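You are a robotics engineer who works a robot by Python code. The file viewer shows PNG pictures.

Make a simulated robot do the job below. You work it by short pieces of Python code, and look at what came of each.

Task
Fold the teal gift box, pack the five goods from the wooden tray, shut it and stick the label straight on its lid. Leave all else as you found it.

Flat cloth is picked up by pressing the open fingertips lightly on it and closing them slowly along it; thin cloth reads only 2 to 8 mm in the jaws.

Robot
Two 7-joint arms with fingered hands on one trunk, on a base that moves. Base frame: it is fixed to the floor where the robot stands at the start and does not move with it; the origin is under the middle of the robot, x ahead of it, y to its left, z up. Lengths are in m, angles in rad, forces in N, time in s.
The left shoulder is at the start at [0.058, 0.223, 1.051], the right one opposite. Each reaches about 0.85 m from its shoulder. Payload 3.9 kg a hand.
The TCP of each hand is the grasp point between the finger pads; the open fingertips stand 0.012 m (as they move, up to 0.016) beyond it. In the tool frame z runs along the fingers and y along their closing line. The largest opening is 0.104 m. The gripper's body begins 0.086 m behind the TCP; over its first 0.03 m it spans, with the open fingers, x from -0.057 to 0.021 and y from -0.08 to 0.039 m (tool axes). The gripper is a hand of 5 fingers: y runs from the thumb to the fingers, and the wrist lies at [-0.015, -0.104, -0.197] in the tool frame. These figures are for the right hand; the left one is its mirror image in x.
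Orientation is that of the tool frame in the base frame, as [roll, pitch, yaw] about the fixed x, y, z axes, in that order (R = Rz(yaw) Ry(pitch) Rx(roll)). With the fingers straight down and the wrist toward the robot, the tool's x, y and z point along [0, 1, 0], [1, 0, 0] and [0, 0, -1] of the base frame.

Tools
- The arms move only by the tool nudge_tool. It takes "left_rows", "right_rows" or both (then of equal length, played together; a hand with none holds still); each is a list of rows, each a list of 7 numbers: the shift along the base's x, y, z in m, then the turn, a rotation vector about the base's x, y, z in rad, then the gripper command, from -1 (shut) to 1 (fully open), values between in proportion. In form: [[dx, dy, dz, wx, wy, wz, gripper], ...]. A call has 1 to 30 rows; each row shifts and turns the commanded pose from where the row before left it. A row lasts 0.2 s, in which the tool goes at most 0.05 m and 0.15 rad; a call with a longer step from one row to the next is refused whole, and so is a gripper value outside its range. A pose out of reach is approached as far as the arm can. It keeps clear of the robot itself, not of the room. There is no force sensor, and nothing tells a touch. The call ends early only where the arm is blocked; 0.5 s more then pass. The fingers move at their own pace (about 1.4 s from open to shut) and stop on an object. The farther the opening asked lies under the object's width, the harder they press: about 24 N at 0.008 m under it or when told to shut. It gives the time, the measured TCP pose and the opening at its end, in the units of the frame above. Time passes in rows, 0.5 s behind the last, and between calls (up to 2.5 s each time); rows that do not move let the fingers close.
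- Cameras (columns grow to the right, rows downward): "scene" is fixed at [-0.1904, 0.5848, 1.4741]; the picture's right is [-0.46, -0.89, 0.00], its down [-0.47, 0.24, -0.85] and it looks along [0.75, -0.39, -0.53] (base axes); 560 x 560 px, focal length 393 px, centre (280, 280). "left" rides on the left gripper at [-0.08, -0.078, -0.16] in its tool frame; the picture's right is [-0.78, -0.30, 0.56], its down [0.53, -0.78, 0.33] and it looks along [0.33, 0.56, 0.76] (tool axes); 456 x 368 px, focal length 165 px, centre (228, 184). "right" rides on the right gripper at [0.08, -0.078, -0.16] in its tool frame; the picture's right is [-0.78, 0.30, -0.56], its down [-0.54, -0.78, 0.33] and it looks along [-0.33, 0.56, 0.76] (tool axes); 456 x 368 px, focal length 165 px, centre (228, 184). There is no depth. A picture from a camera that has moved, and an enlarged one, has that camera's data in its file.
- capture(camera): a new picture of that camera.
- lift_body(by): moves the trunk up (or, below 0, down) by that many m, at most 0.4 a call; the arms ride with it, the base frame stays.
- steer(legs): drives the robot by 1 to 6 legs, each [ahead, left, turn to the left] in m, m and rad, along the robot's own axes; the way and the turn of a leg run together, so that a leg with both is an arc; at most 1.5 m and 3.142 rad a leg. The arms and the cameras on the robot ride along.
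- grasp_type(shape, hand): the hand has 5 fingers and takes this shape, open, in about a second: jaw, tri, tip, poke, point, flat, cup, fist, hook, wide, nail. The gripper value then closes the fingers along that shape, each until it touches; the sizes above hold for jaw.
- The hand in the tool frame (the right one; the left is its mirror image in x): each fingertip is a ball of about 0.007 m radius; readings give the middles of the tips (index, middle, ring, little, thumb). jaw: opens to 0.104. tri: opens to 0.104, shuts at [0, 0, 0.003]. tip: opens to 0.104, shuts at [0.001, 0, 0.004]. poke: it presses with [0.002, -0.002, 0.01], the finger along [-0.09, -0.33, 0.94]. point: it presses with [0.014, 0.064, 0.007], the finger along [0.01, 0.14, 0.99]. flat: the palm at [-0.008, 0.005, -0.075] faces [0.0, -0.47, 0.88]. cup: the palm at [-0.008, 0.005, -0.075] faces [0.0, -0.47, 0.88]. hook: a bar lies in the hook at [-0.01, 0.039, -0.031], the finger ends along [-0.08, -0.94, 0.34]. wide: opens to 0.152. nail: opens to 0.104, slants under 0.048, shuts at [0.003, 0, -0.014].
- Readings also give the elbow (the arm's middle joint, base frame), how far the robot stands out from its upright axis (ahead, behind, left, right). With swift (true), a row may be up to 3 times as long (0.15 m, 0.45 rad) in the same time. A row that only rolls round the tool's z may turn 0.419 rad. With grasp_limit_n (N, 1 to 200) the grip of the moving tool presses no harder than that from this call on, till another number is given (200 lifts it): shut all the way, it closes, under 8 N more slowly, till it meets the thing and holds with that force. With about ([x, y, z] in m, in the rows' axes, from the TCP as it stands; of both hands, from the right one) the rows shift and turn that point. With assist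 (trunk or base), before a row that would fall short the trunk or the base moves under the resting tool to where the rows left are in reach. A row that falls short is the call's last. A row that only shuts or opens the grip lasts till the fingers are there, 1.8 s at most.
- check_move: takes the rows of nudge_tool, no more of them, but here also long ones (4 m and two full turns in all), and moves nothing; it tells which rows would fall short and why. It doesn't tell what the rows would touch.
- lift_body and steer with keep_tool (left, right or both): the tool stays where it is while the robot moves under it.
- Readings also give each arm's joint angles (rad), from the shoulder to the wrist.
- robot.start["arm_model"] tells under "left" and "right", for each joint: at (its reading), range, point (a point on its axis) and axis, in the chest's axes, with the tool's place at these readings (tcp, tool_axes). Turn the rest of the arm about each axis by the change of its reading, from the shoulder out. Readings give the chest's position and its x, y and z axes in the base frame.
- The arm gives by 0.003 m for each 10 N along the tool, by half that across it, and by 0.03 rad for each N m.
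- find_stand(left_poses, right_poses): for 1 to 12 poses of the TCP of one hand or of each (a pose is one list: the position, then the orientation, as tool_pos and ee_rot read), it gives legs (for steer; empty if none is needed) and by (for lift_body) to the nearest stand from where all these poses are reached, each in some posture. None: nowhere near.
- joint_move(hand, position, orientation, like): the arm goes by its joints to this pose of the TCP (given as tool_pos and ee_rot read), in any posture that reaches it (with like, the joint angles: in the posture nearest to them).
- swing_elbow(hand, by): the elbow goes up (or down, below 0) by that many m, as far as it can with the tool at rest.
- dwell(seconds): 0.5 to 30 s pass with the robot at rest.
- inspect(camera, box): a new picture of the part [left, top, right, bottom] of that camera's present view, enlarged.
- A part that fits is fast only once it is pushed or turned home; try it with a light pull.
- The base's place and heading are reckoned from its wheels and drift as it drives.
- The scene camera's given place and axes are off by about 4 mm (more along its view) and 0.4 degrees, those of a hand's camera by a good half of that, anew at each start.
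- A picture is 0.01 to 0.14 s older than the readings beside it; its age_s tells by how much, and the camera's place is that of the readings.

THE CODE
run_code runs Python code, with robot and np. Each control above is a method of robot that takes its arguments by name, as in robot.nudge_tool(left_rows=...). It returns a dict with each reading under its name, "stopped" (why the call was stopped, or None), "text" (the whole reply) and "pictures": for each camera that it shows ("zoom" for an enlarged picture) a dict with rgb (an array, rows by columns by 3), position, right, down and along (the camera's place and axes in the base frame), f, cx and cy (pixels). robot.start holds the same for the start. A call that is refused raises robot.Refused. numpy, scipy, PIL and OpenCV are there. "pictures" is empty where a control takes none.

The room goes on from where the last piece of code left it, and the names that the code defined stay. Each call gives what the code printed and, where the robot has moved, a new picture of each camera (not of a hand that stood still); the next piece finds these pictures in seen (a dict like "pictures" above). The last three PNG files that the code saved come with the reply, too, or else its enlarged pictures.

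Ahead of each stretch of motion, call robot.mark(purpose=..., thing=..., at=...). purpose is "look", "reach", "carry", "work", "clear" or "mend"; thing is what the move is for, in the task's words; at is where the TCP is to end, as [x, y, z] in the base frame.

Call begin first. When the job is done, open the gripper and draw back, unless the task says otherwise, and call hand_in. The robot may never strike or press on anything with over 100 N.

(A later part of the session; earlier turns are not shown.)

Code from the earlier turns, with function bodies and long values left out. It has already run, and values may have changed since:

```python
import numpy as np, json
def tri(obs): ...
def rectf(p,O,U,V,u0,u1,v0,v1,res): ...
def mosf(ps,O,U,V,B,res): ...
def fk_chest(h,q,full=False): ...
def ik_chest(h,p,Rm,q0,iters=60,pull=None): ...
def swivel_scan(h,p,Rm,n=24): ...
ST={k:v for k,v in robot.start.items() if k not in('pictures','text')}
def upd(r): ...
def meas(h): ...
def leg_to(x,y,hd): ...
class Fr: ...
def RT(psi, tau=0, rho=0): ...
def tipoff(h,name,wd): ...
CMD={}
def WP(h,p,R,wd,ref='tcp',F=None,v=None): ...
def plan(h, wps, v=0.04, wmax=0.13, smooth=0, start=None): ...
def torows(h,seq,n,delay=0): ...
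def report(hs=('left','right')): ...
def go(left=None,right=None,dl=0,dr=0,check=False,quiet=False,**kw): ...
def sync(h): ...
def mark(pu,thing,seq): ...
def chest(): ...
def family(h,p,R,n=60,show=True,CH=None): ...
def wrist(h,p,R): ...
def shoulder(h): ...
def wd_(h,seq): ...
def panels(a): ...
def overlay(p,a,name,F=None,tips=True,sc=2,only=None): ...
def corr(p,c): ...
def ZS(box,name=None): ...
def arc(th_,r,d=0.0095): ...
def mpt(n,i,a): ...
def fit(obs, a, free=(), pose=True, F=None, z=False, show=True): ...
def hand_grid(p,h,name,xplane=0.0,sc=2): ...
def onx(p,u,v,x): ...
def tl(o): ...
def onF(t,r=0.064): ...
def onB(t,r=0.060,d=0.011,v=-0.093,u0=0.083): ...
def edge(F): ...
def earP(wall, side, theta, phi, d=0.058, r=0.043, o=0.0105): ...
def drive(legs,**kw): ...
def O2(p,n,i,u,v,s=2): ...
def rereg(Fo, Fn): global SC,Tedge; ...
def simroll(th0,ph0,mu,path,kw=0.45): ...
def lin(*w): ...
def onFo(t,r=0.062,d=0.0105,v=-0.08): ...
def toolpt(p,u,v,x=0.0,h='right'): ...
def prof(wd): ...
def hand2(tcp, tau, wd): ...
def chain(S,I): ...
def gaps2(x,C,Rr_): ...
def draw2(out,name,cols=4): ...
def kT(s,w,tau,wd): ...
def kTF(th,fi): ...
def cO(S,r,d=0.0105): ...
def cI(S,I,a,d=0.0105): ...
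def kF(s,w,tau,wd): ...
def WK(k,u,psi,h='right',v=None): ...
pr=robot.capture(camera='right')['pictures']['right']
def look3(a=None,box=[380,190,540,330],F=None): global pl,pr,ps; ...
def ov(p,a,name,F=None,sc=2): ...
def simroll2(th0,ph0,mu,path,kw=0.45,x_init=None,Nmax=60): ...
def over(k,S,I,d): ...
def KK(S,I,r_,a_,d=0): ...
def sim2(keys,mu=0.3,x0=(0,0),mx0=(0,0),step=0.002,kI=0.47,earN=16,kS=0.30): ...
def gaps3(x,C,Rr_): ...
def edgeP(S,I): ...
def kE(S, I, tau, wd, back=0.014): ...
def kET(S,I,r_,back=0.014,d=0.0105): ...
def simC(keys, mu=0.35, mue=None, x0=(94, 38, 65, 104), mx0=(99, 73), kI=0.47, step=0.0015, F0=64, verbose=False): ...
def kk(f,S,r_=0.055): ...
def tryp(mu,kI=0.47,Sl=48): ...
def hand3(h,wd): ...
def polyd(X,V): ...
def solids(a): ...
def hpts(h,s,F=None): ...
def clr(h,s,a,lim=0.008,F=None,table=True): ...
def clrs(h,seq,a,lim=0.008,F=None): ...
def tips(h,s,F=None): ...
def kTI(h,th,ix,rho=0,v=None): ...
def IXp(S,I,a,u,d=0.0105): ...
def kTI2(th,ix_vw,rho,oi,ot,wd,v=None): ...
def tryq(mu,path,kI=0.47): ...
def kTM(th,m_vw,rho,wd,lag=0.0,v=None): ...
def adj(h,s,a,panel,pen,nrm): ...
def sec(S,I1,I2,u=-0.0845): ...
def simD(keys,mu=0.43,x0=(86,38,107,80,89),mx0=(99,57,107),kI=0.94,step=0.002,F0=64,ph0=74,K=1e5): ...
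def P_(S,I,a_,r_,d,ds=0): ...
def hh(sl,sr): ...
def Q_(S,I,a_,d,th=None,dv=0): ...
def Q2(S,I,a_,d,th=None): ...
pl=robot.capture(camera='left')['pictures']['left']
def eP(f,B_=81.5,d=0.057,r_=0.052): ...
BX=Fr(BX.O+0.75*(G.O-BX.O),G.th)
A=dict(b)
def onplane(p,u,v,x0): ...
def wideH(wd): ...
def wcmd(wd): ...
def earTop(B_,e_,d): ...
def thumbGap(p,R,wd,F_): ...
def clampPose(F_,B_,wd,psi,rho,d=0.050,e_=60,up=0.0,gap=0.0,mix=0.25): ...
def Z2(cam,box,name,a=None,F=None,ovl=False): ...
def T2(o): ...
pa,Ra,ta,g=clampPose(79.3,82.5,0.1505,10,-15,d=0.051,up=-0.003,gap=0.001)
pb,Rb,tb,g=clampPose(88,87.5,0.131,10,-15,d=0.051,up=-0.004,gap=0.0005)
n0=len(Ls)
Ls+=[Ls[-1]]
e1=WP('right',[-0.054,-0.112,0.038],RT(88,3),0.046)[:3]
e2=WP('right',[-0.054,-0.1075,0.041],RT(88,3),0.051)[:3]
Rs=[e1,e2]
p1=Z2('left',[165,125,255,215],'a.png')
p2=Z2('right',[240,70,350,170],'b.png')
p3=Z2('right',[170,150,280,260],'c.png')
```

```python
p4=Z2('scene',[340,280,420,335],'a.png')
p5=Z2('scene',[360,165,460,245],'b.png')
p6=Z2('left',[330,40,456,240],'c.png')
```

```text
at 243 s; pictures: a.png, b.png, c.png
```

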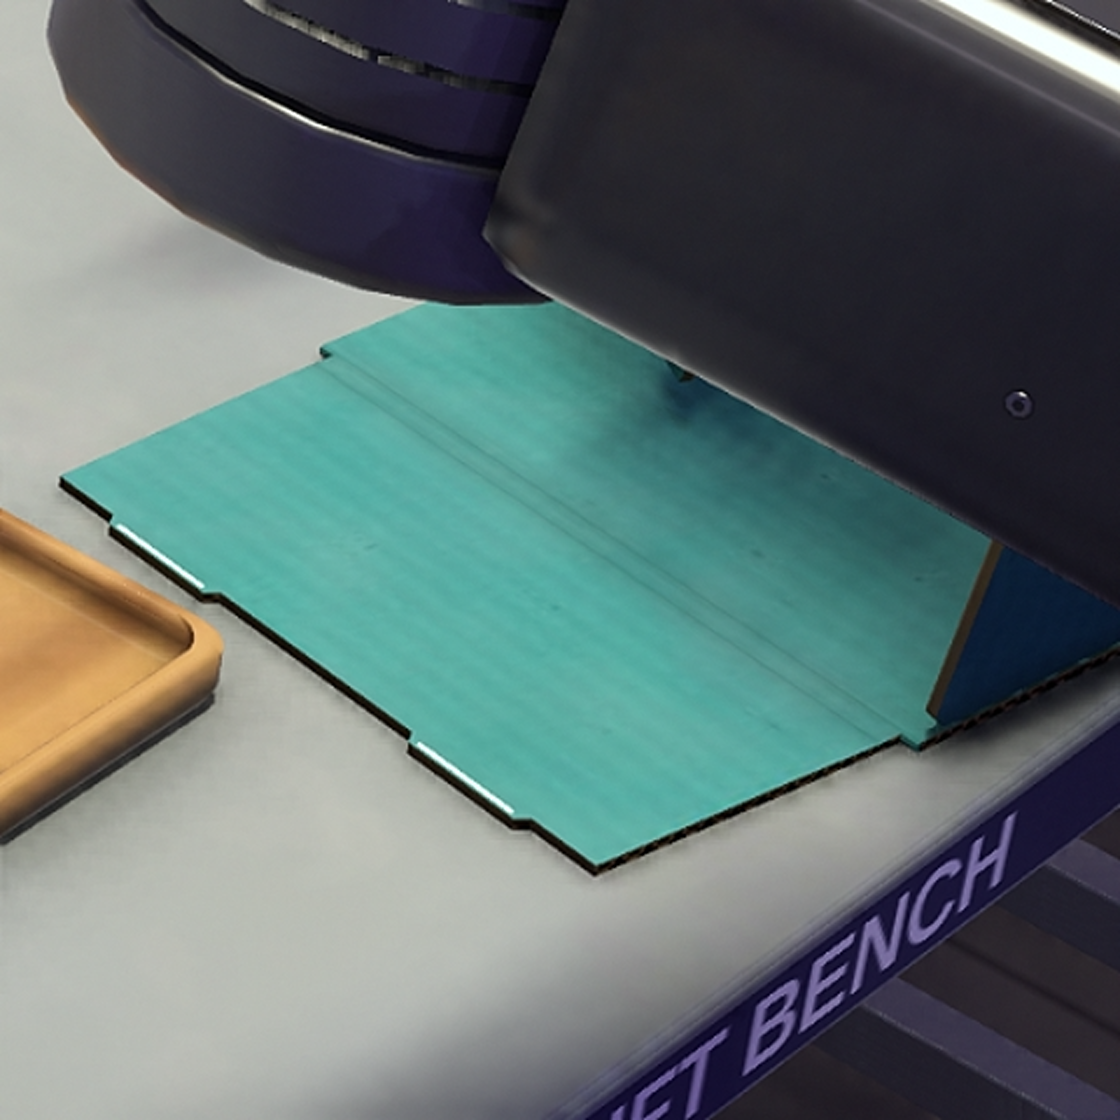

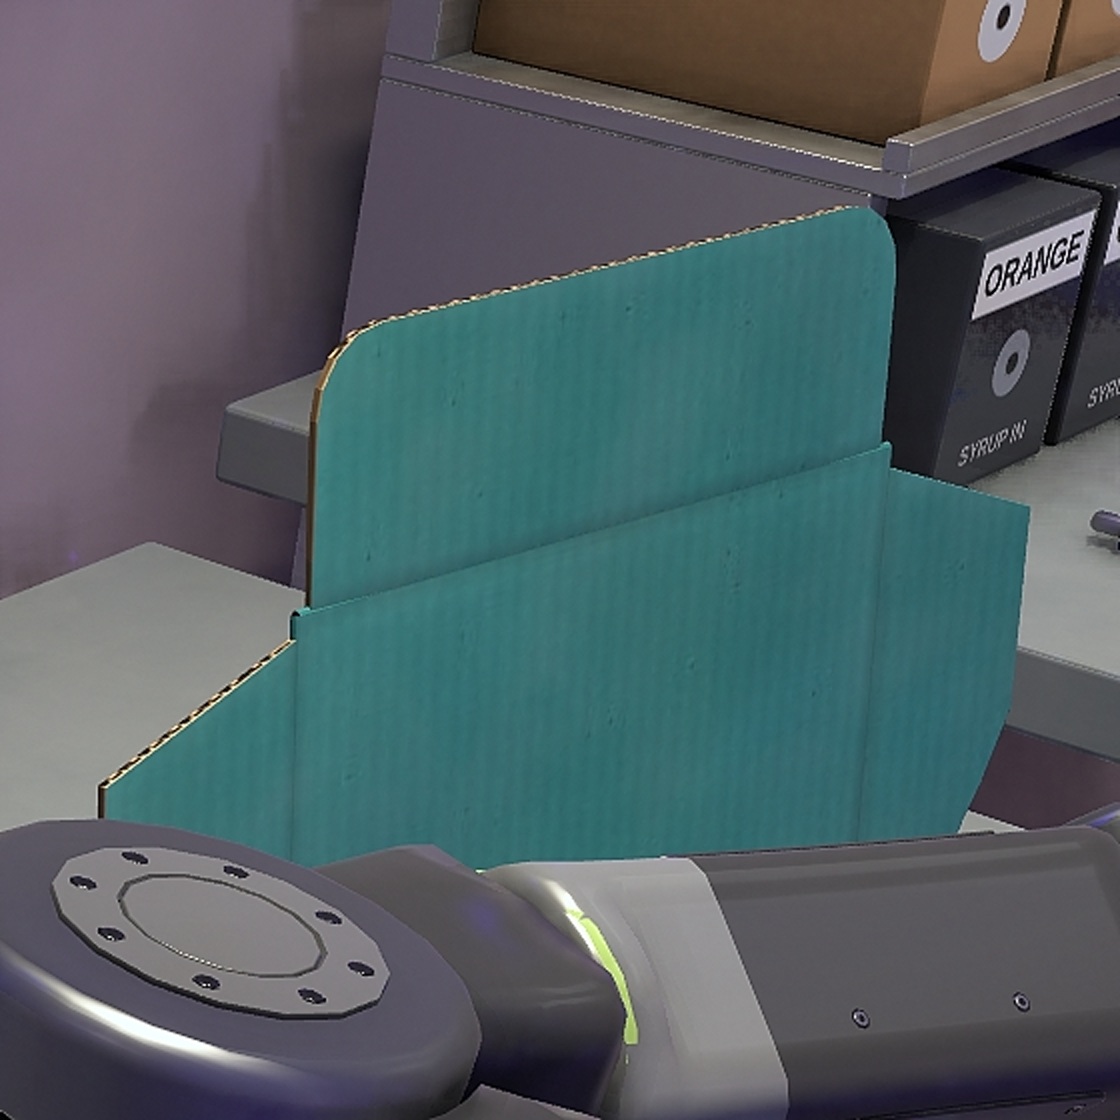

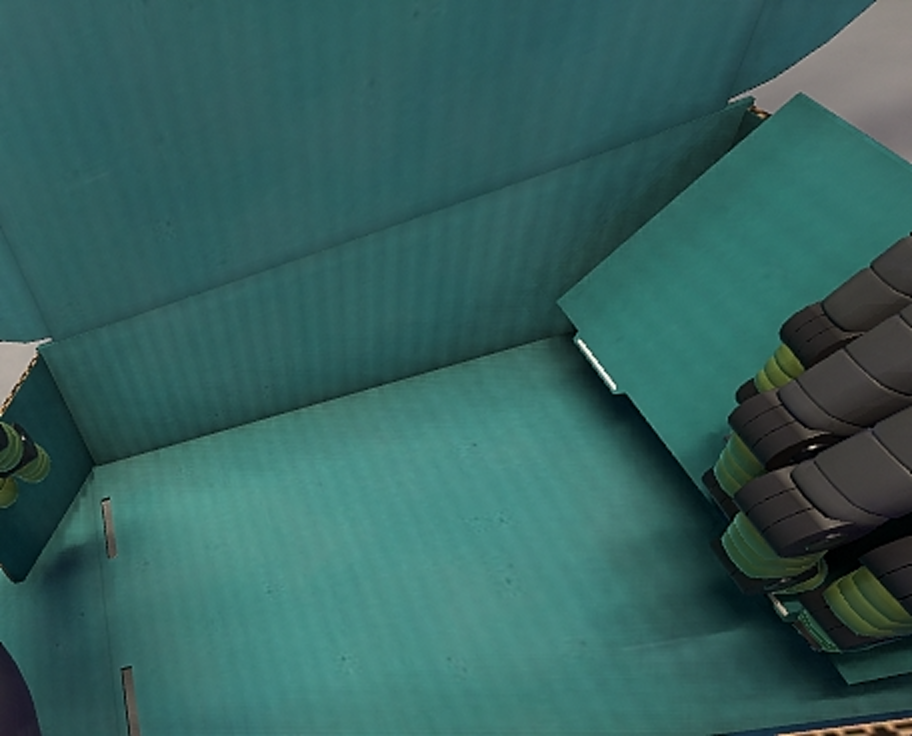

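```python
obs=[O2(p4,'IL',2,60,478),O2(p4,'IL',1,596,865),O2(p4,'SL',2,322,348),O2(p4,'SL',1,919,742),O2(p5,'lid',2,298,612),O2(p5,'lid',3,890,445),O2(p5,'fR',4,1029,508),O2(p5,'fL',4,106,787),
 O2(p1,'slotL1',2,666,414),O2(p1,'slotL1',3,685,410),O2(p1,'slotL1',1,682,546),O2(p1,'lid',1,555,62),O2(p1,'eBL',1,492,597),O2(p6,'lid',0,731,103),O2(p6,'IR',2,557,302),O2(p6,'IR',1,849,684),O2(p6,'IR',3,801,95),
 O2(p4,'eFL',1,930,711),O2(p3,'F',3,362,330),O2(p2,'eFL',2,205,84),O2(p2,'eBL',2,475,385),O2(p3,'SR',0,197,503),O2(p3,'SR',1,415,390)]
G,b=fit(obs,dict(A),['eBL','B','F','SR','IR','lid'],pose=True)
overlay(pl,b,'ll.png',F=G);overlay(pr,b,'rr.png',F=G);overlay(p3,b,'c.png',F=G)
```

```text
shift [0.0084 0.0012 0.    ] turn -3.1 heading 5.62 {'eBL': np.float64(59.1), 'B': np.float64(81.9), 'F': np.float64(83.2), 'SR': np.float64(86.7), 'IR': np.float64(138.3), 'lid': np.float64(0.8)} res mm [-1.  -1.1 -0.9 -1.  -1.1 -1.6 -1.2 -1.4  0.4  1.7 -0.4  0.5 -0.4 -0.7
 -0.2  0.7  2.3  0.3  2.2  0.1  2.1 -0.1  3.8  0.6 -0.1  1.8 -1.6  2.8
 -0.4  1.  -0.8  0.3  0.   3.3 -2.3  0.8  1.9  1.5 -0.6 -4.1  0.9 -2.1
 -0.7  0.  -0.8  3.4]
at 243 s; pictures: ll.png, rr.png, c.png
```

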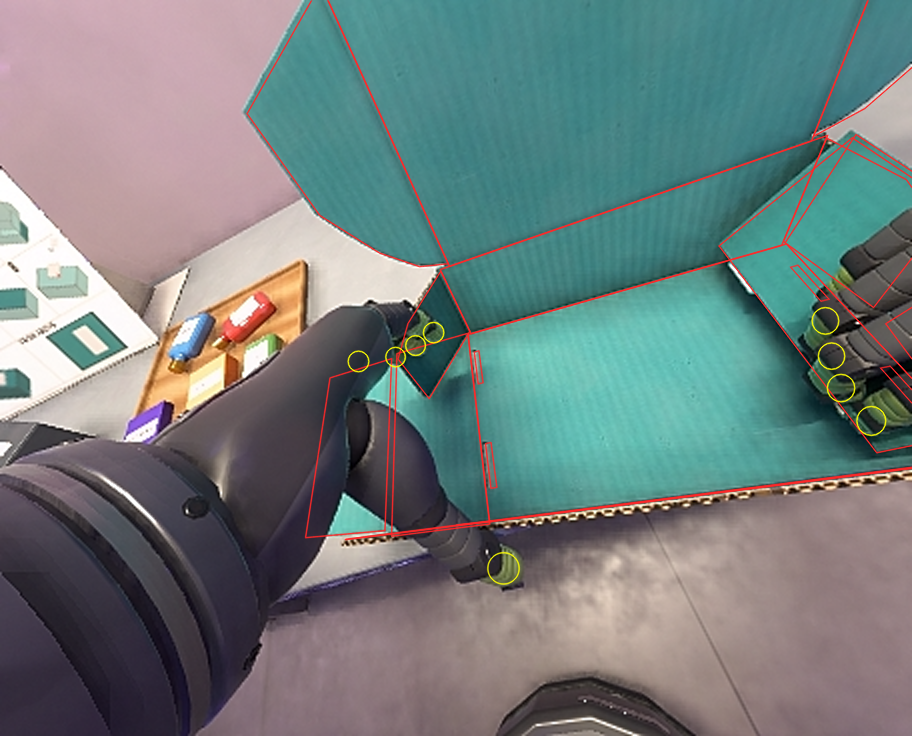

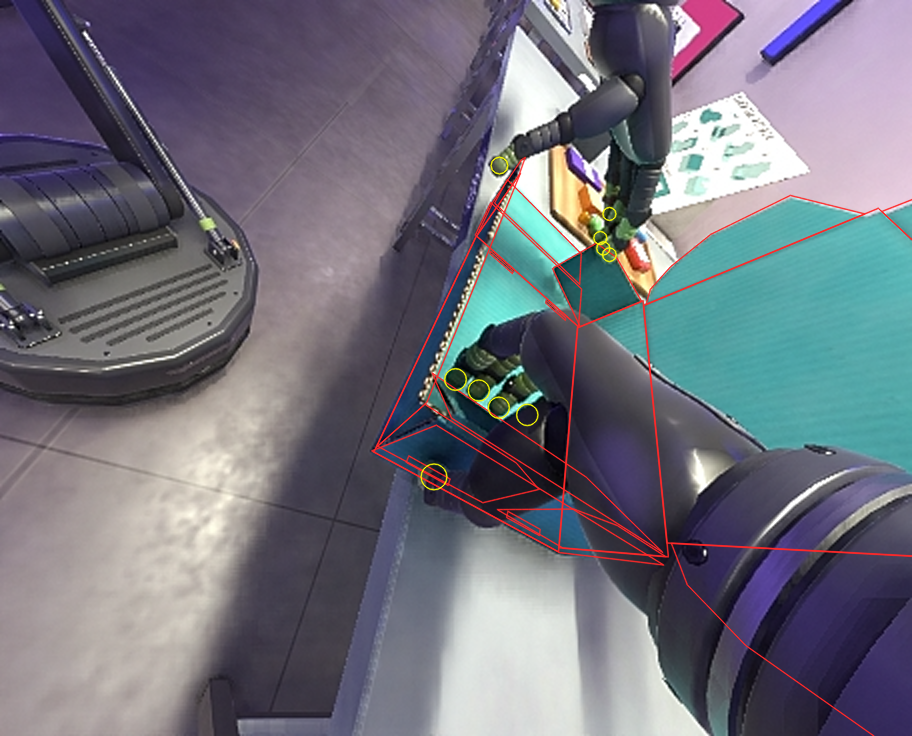

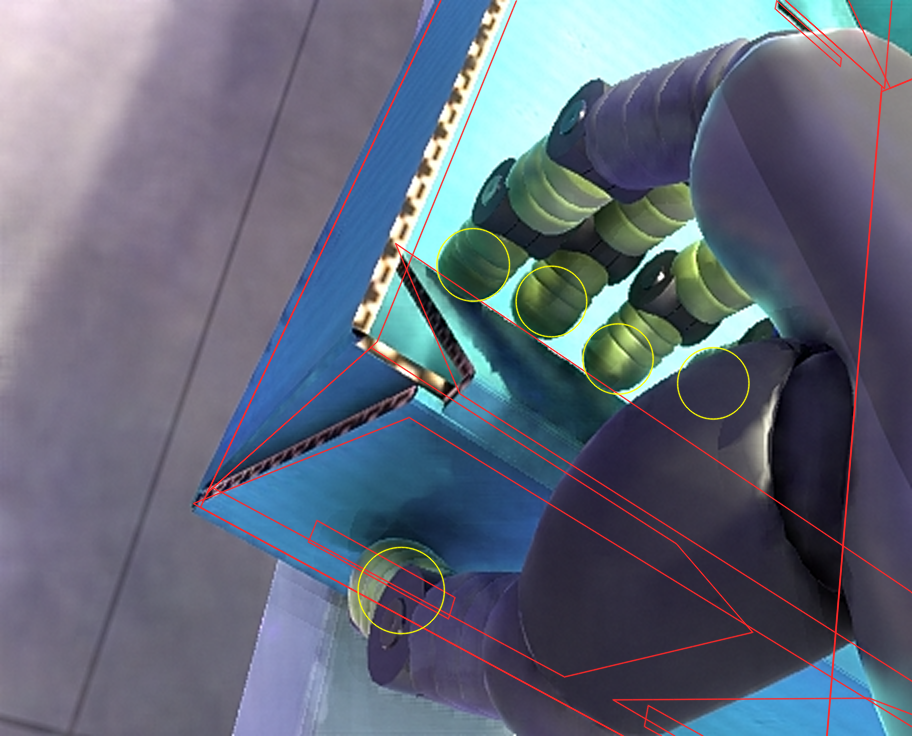

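```python
BX=G;A=dict(b,F=81.8)
report()
p0,R0,t0,g=clampPose(81.5,82,0.1505,11,-15,d=0.049,e_=59.5,up=0.005,gap=0.008)
p1_,R1,t1,g=clampPose(81.5,82,0.1505,11,-15,d=0.049,e_=59.5,up=0.000,gap=0.006)
p2_,R2,t2,g=clampPose(81.5,88,0.1505,11,-15,d=0.049,e_=59.5,up=-0.005,gap=0.004)
print(p0,t0,p1_,t1,p2_,t2)
cur=BX.b(CMD['left'][0]);print(cur)
Ls=[WP('left',(cur+p0)/2+[0,0,0.004],R0,wcmd(0.14))[:3],WP('left',p0,R0,0.104)[:3],WP('left',p0,R0,0.104)[:3],WP('left',p1_,R1,0.104)[:3]]
for f in (0.33,0.67,1): Ls.append(WP('left',p1_+(p2_-p1_)*f,RT(11,t1+(t2-t1)*f,-15),0.104)[:3])
mark('mend','rear left ear of the gift box',Ls)
r=go(Ls,None)
print(ST['left_fingertips'])
look3(dict(A,B=88),box=[335,170,515,345])
```

```text
left tcp [-0.0415  0.1203  0.0763] err mm [-1.  -0.4  0.4] rot deg [ 0.1 -0.1 -0.2] w 0.1275 elbow [-0.154  0.455  0.308] q [1.948, 0.639, -1.782, 2.053, 0.965, -1.463, 2.084]
    idx [0.0281 0.1318 0.0841] mid [0.0262 0.1483 0.0785] thumb [-0.112   0.105   0.0797]
right tcp [-0.0568 -0.1102  0.0409] err mm [-0.4  1.7 -0.1] rot deg [-0.   0.2 -0.2] w 0.0504 elbow [-0.334 -0.247  0.147] q [1.349, 0.353, -0.749, 1.037, 1.583, -1.754, -1.269]
    idx [-0.0645 -0.0753  0.0386] mid [-0.0464 -0.0728  0.0401] thumb [-0.0561 -0.1373  0.0371]
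t 242.6 chest [-0.0466, -0.2388, 1.0587]
[-0.02427677  0.1184092   0.08000066] 2.399999999999949 [-0.02461051  0.11871907  0.07637352] 1.3999999999999524 [-0.03272765  0.11893948  0.06867197] 0.6999999999999549
[-0.04051233  0.12075247  0.07585533]
left tcp [-0.0334  0.1176  0.07  ] err mm [-0.7 -1.3  1.3] rot deg [ 0.4 -0.1 -0.3] w 0.1515 elbow [-0.156  0.466  0.302] q [1.927, 0.653, -1.778, 2.028, 0.955, -1.414, 2.019]
    idx [0.0481 0.1312 0.0866] mid [0.0457 0.1464 0.0813] thumb [-0.1164  0.1048  0.0835]
right tcp [-0.0568 -0.1099  0.0404] err mm [-0.4  2.  -0.6] rot deg [-0.   0.2 -0.2] w 0.0482 elbow [-0.334 -0.247  0.147] q [1.347, 0.353, -0.749, 1.037, 1.583, -1.754, -1.271]
    idx [-0.0647 -0.0769  0.0373] mid [-0.0464 -0.0776  0.0391] thumb [-0.056  -0.137   0.0366]
t 244.6 chest [-0.0466, -0.2387, 1.0587]
[[-0.0059, 0.0828, -0.0143], [0.0104, 0.0833, -0.0131], [0.028, 0.0839, -0.0176], [0.0455, 0.0745, -0.0348], [-0.0007, -0.0837, -0.0151]]
at 245 s; pictures: scene, left, ll.png, rr.png, ss.png
```

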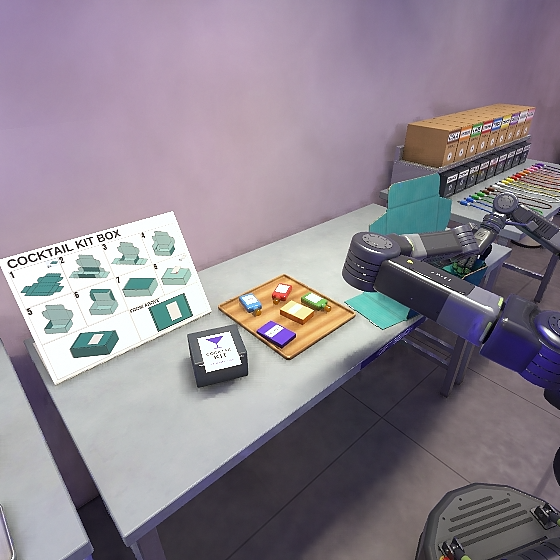

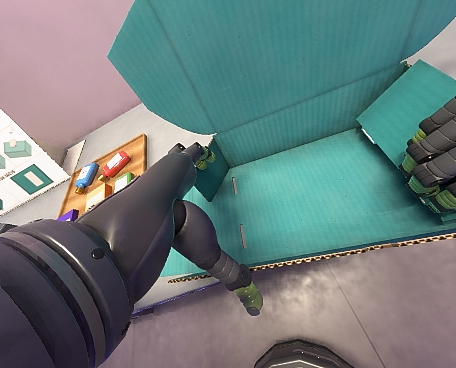

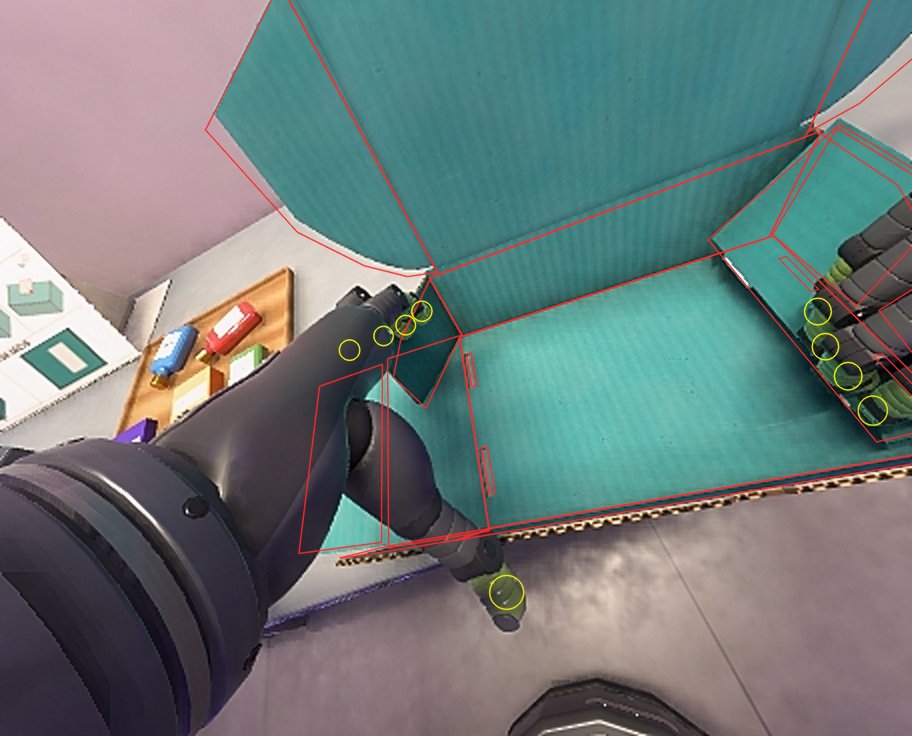

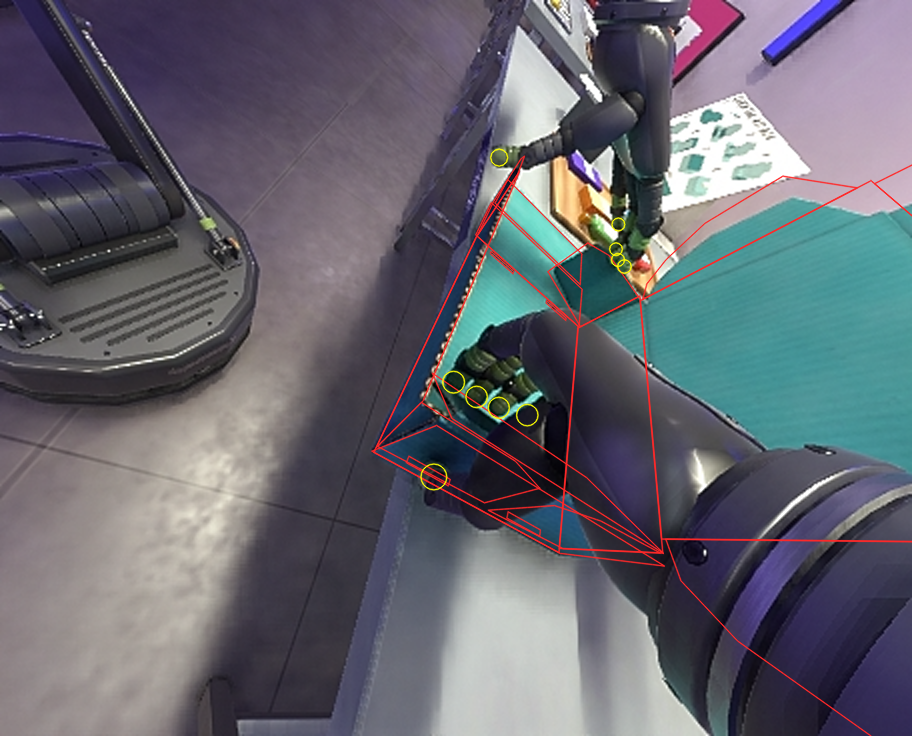

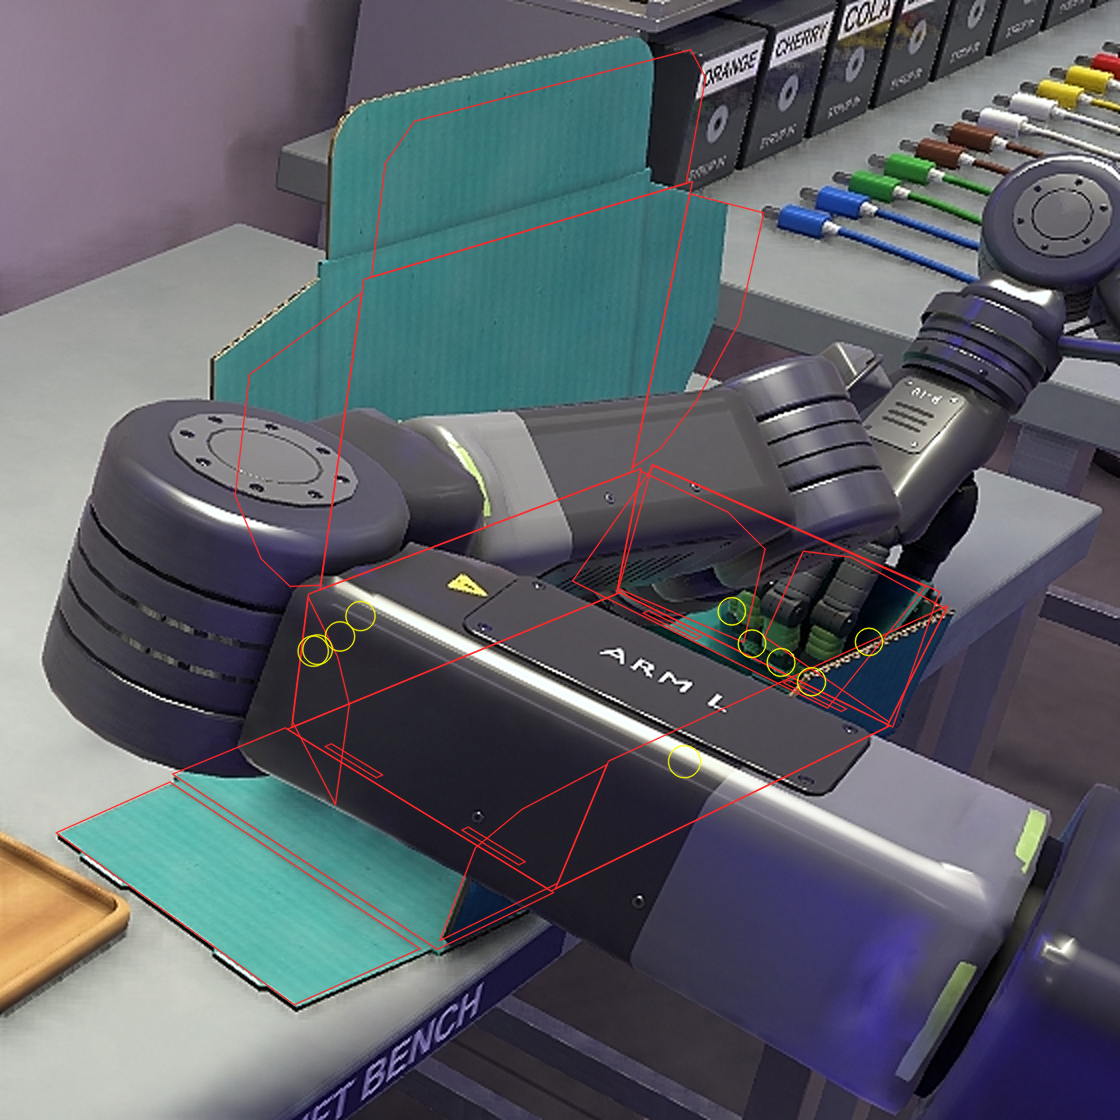

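```python
p1=Z2('left',[165,120,255,210],'a.png')
p2=Z2('right',[255,85,345,170],'b.png')
p3=Z2('left',[200,240,290,330],'c.png')
```

```text
at 245 s; pictures: a.png, b.png, c.png
```

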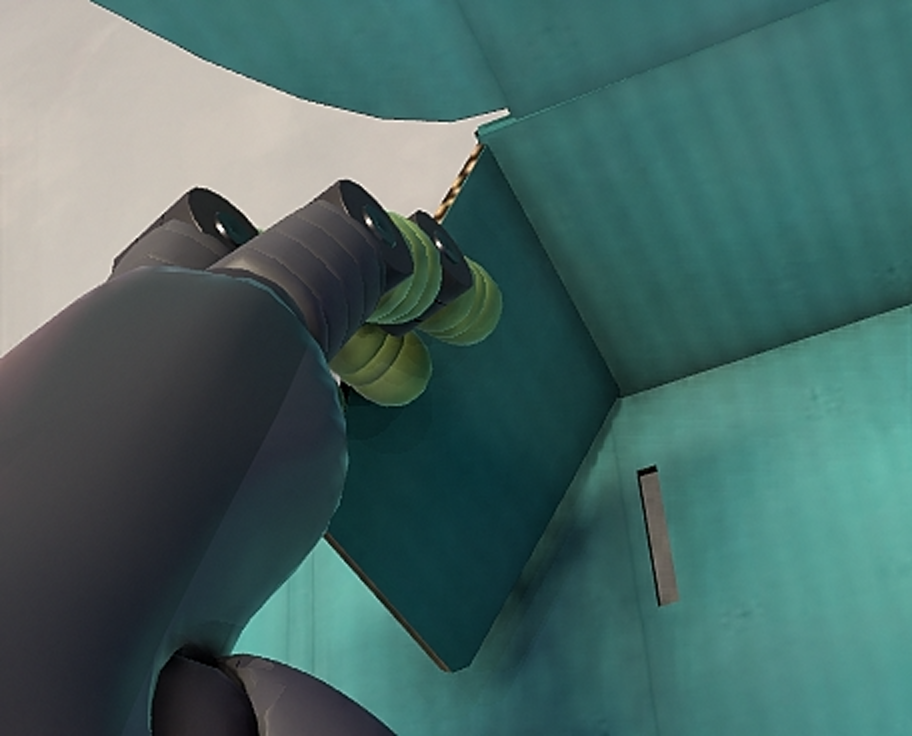

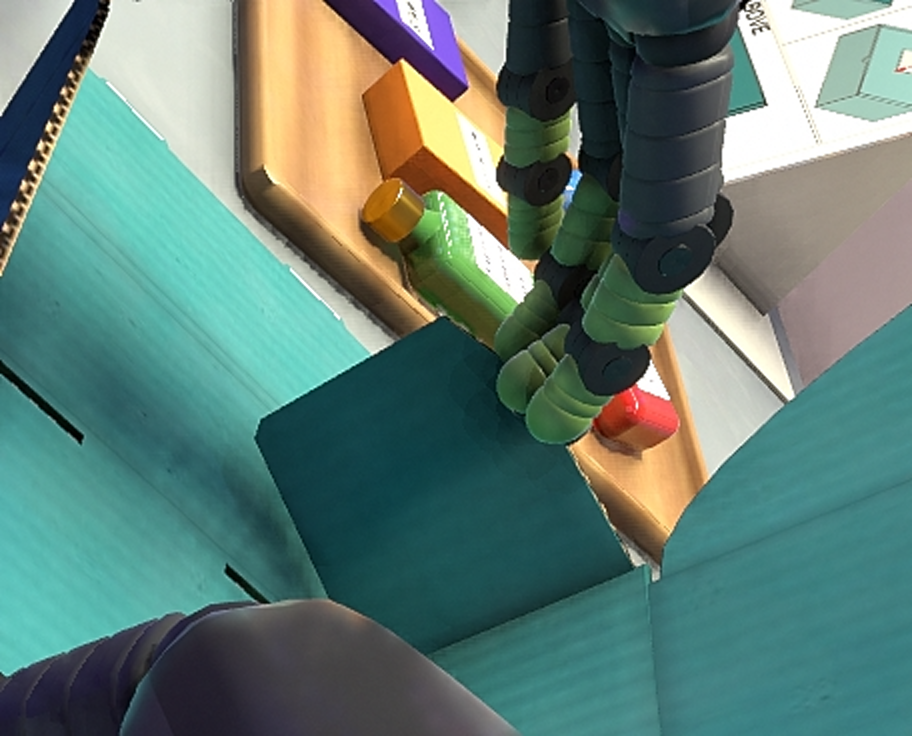

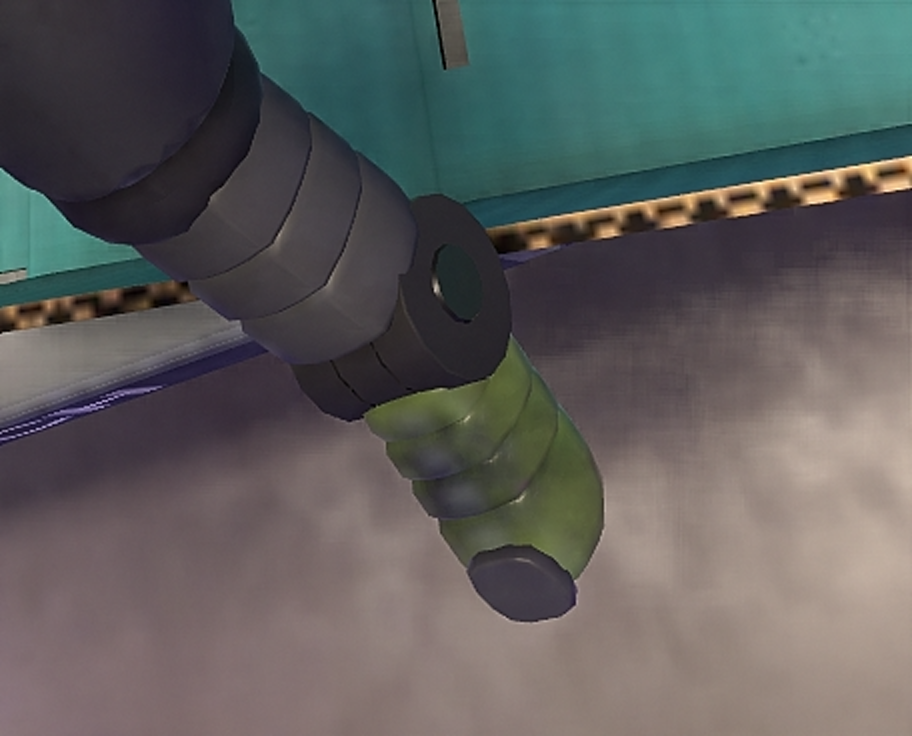

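```python
print('mid',T2([(p1,394,368),(p2,527,385)]))
print('idx',T2([(p1,464,308),(p2,558,412)]))
print('hinge top',T2([(p1,484,147),(p2,640,568)]))
print('tip bot',T2([(p1,468,664),(p2,259,430)]))
q,R=meas('left');print(np.round(BX.b(q+np.array(ST['left_fingertips'])@R.T),4))
print(np.round(panels(A)['eBL'],4))
overlay(p1,A,'a.png');overlay(p2,A,'b.png')
```

```text
mid (array([0.0442, 0.1479, 0.0797]), [array([-0.5, -3.5]), array([-2.6, -0.6])])
idx (array([0.046 , 0.1313, 0.0861]), [array([-0.6, -3.7]), array([-2.8, -0.5])])
hinge top (array([0.0948, 0.1287, 0.0758]), [array([-0.6, -3.8]), array([-3.2, -0.5])])
tip bot (array([0.0181, 0.1649, 0.017 ]), [array([-0.2, -2.3]), array([-1.6, -0.7])])
[[ 0.0481  0.1312  0.0866]
 [ 0.0457  0.1464  0.0813]
 [ 0.0429  0.1644  0.0812]
 [ 0.0294  0.1835  0.0933]
 [-0.1164  0.1048  0.0835]]
[[0.0835 0.126  0.0065]
 [0.0168 0.1663 0.016 ]
 [0.0247 0.1663 0.0709]
 [0.0472 0.1537 0.0798]
 [0.0936 0.126  0.0772]]
at 245 s; pictures: a.png, b.png
```

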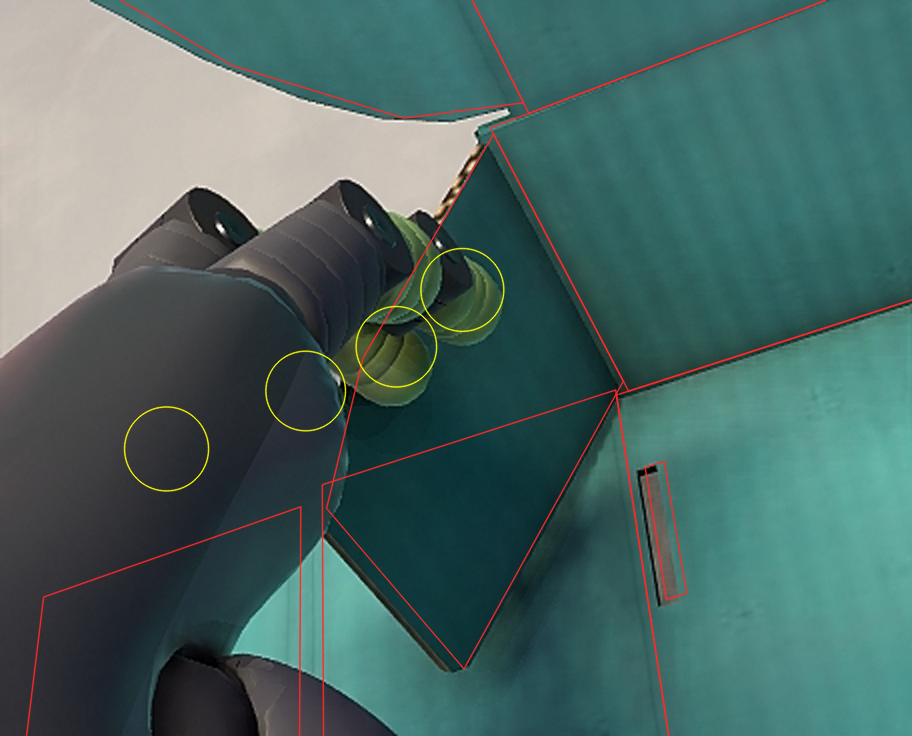

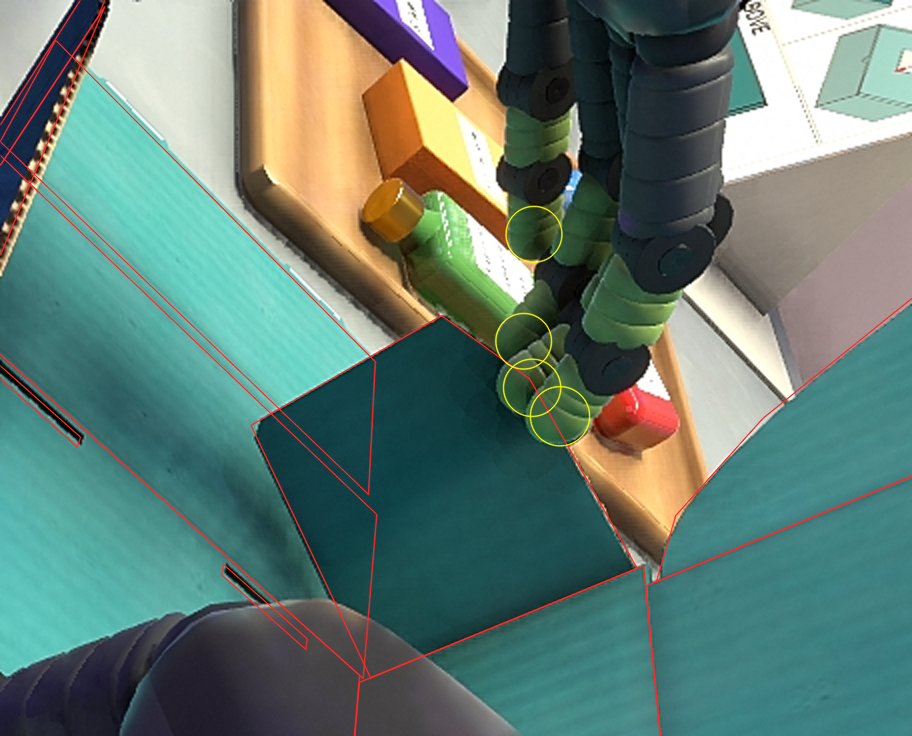

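```python
H_=wideH(0.1505);ref=H_['mid']*0.5+H_['ring']*0.5
g0=BX.b(CMD['left'][0]+CMD['left'][1]@ref);print(g0)
Ls=[]
for f in (0.33,0.67,1):
    Ls.append(WP('left',g0+f*np.array([0.000,0.001,-0.008]),RT(11,0.7-2.6*f,-15),0.104,ref=ref)[:3])
mark('work','back wall of the gift box (by its left ear)',Ls)
r=go(Ls,None)
print(ST['left_fingertips'])
look3(dict(A,B=88,F=79),box=[335,170,515,345])
```

```text
[0.04321426 0.15655846 0.07803325]
left tcp [-0.0342  0.1204  0.0673] err mm [-0.7 -0.4  3. ] rot deg [ 0.4 -0.5  0.2] w 0.1514 elbow [-0.159  0.467  0.296] q [1.918, 0.663, -1.77, 2.009, 0.984, -1.391, 1.991]
    idx [0.0478 0.1338 0.0808] mid [0.0444 0.1483 0.0759] thumb [-0.1167  0.1081  0.0839]
right tcp [-0.0569 -0.1101  0.0407] err mm [-0.5  1.8 -0.3] rot deg [-0.   0.1 -0.2] w 0.0468 elbow [-0.332 -0.246  0.15 ] q [1.349, 0.353, -0.749, 1.035, 1.583, -1.754, -1.272]
    idx [-0.0648 -0.0771  0.0376] mid [-0.0467 -0.0773  0.0378] thumb [-0.0561 -0.1359  0.0372]
t 245.7 chest [-0.0471, -0.2388, 1.0587]
[[-0.0059, 0.0828, -0.0143], [0.0098, 0.0822, -0.0133], [0.0293, 0.085, -0.017], [0.0455, 0.0761, -0.0355], [-0.0007, -0.0837, -0.0151]]
at 246 s; pictures: scene, left, ll.png, rr.png, ss.png
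```

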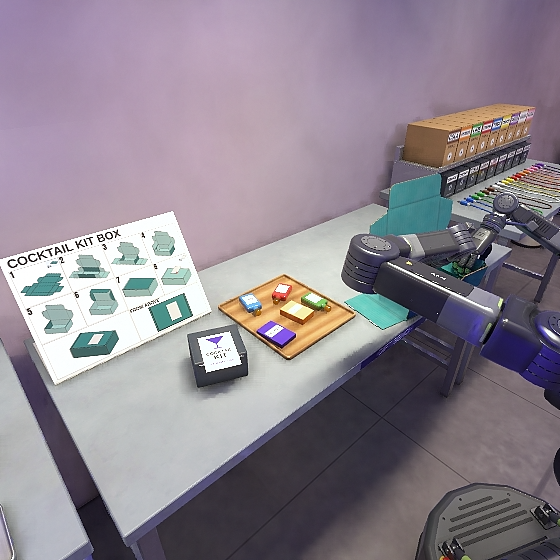

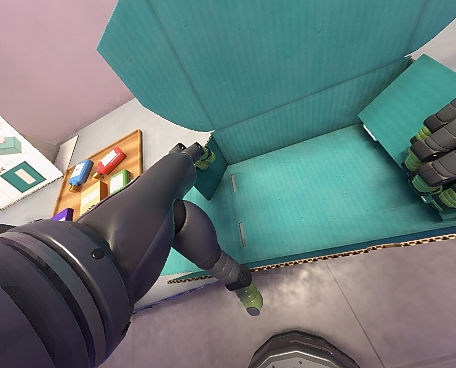

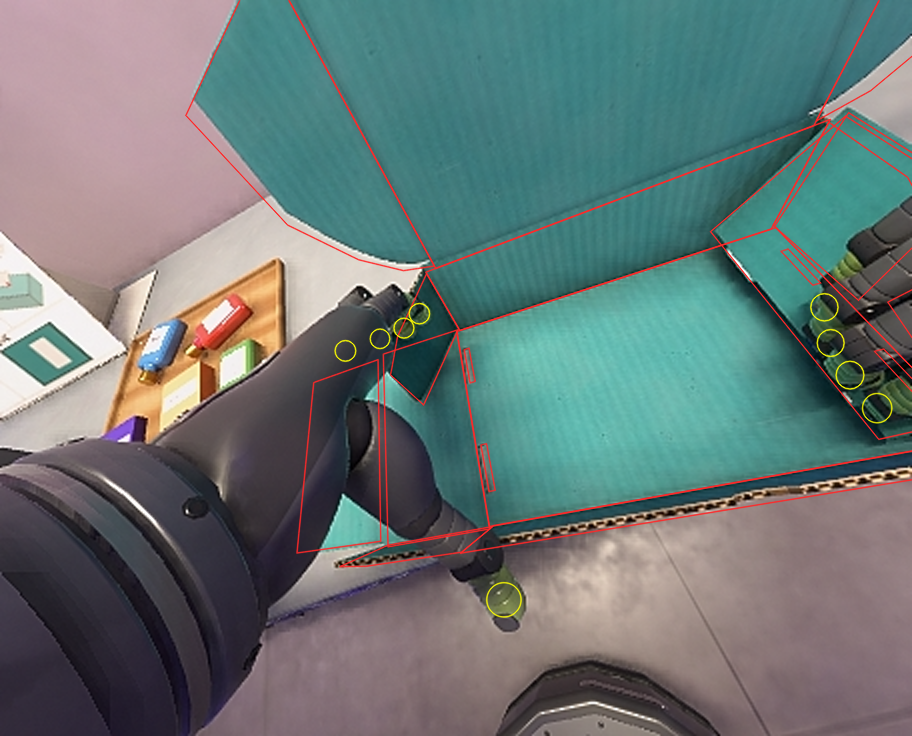

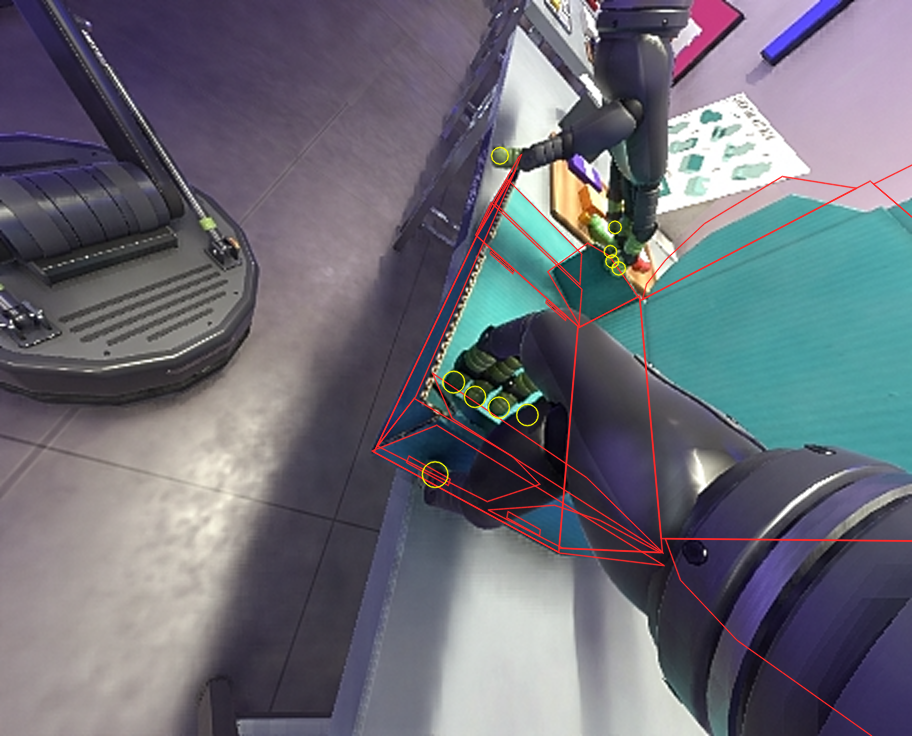

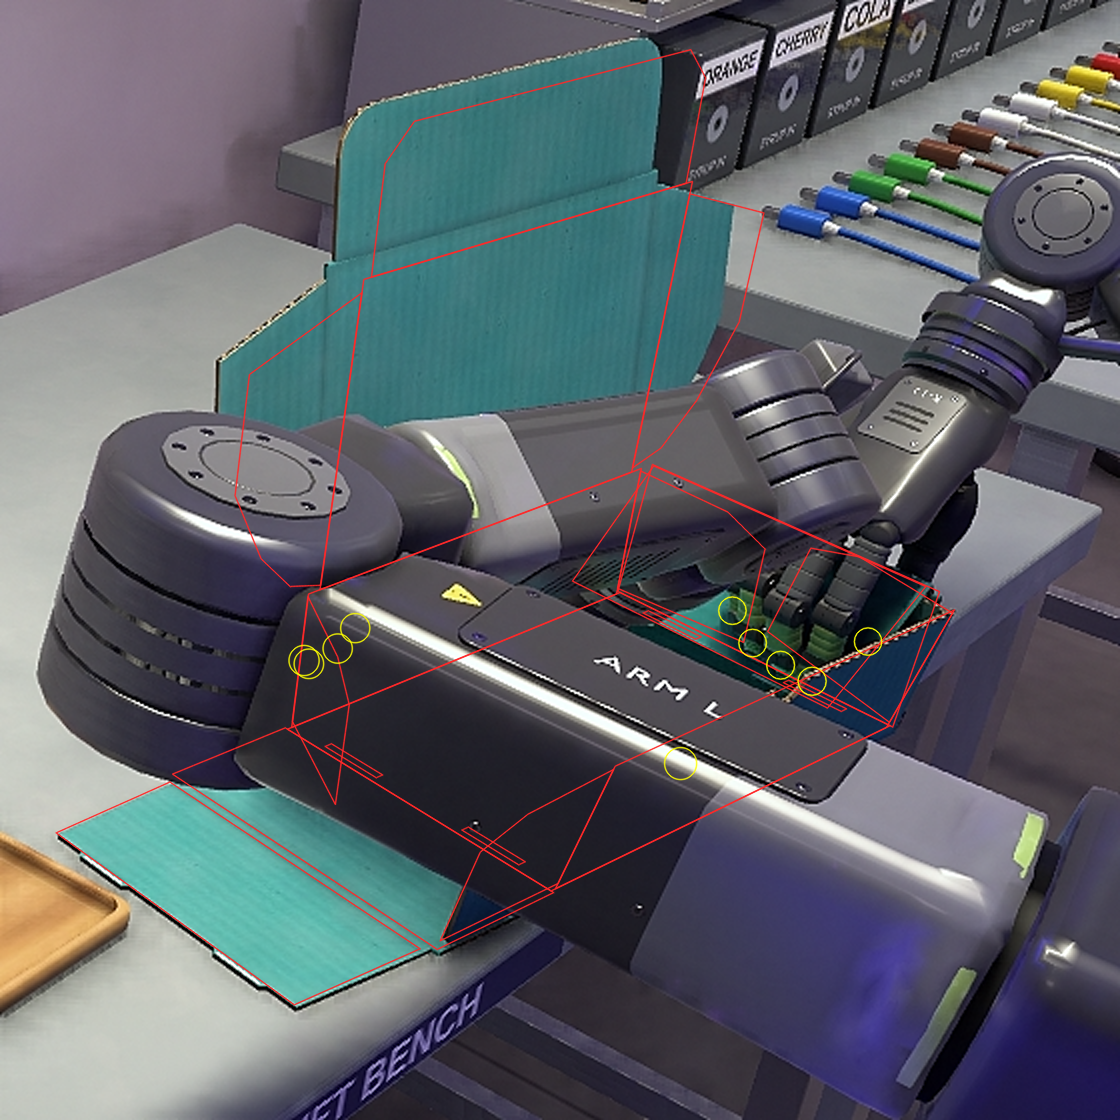

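```python
print(ST['right_fingertips'],CMD['right'][2])
p3=Z2('right',[170,150,280,260],'c.png')
p1=Z2('left',[165,120,255,210],'a.png')
p2=Z2('left',[370,35,450,115],'b.png')
```

```text
[[0.0074, 0.0329, 0.0048], [-0.0107, 0.0324, 0.0046], [-0.0279, 0.0327, 0.0], [-0.0431, 0.0326, -0.0115], [-0.0004, -0.026, 0.0022]] 0.051
at 246 s; pictures: c.png, a.png, b.png
```

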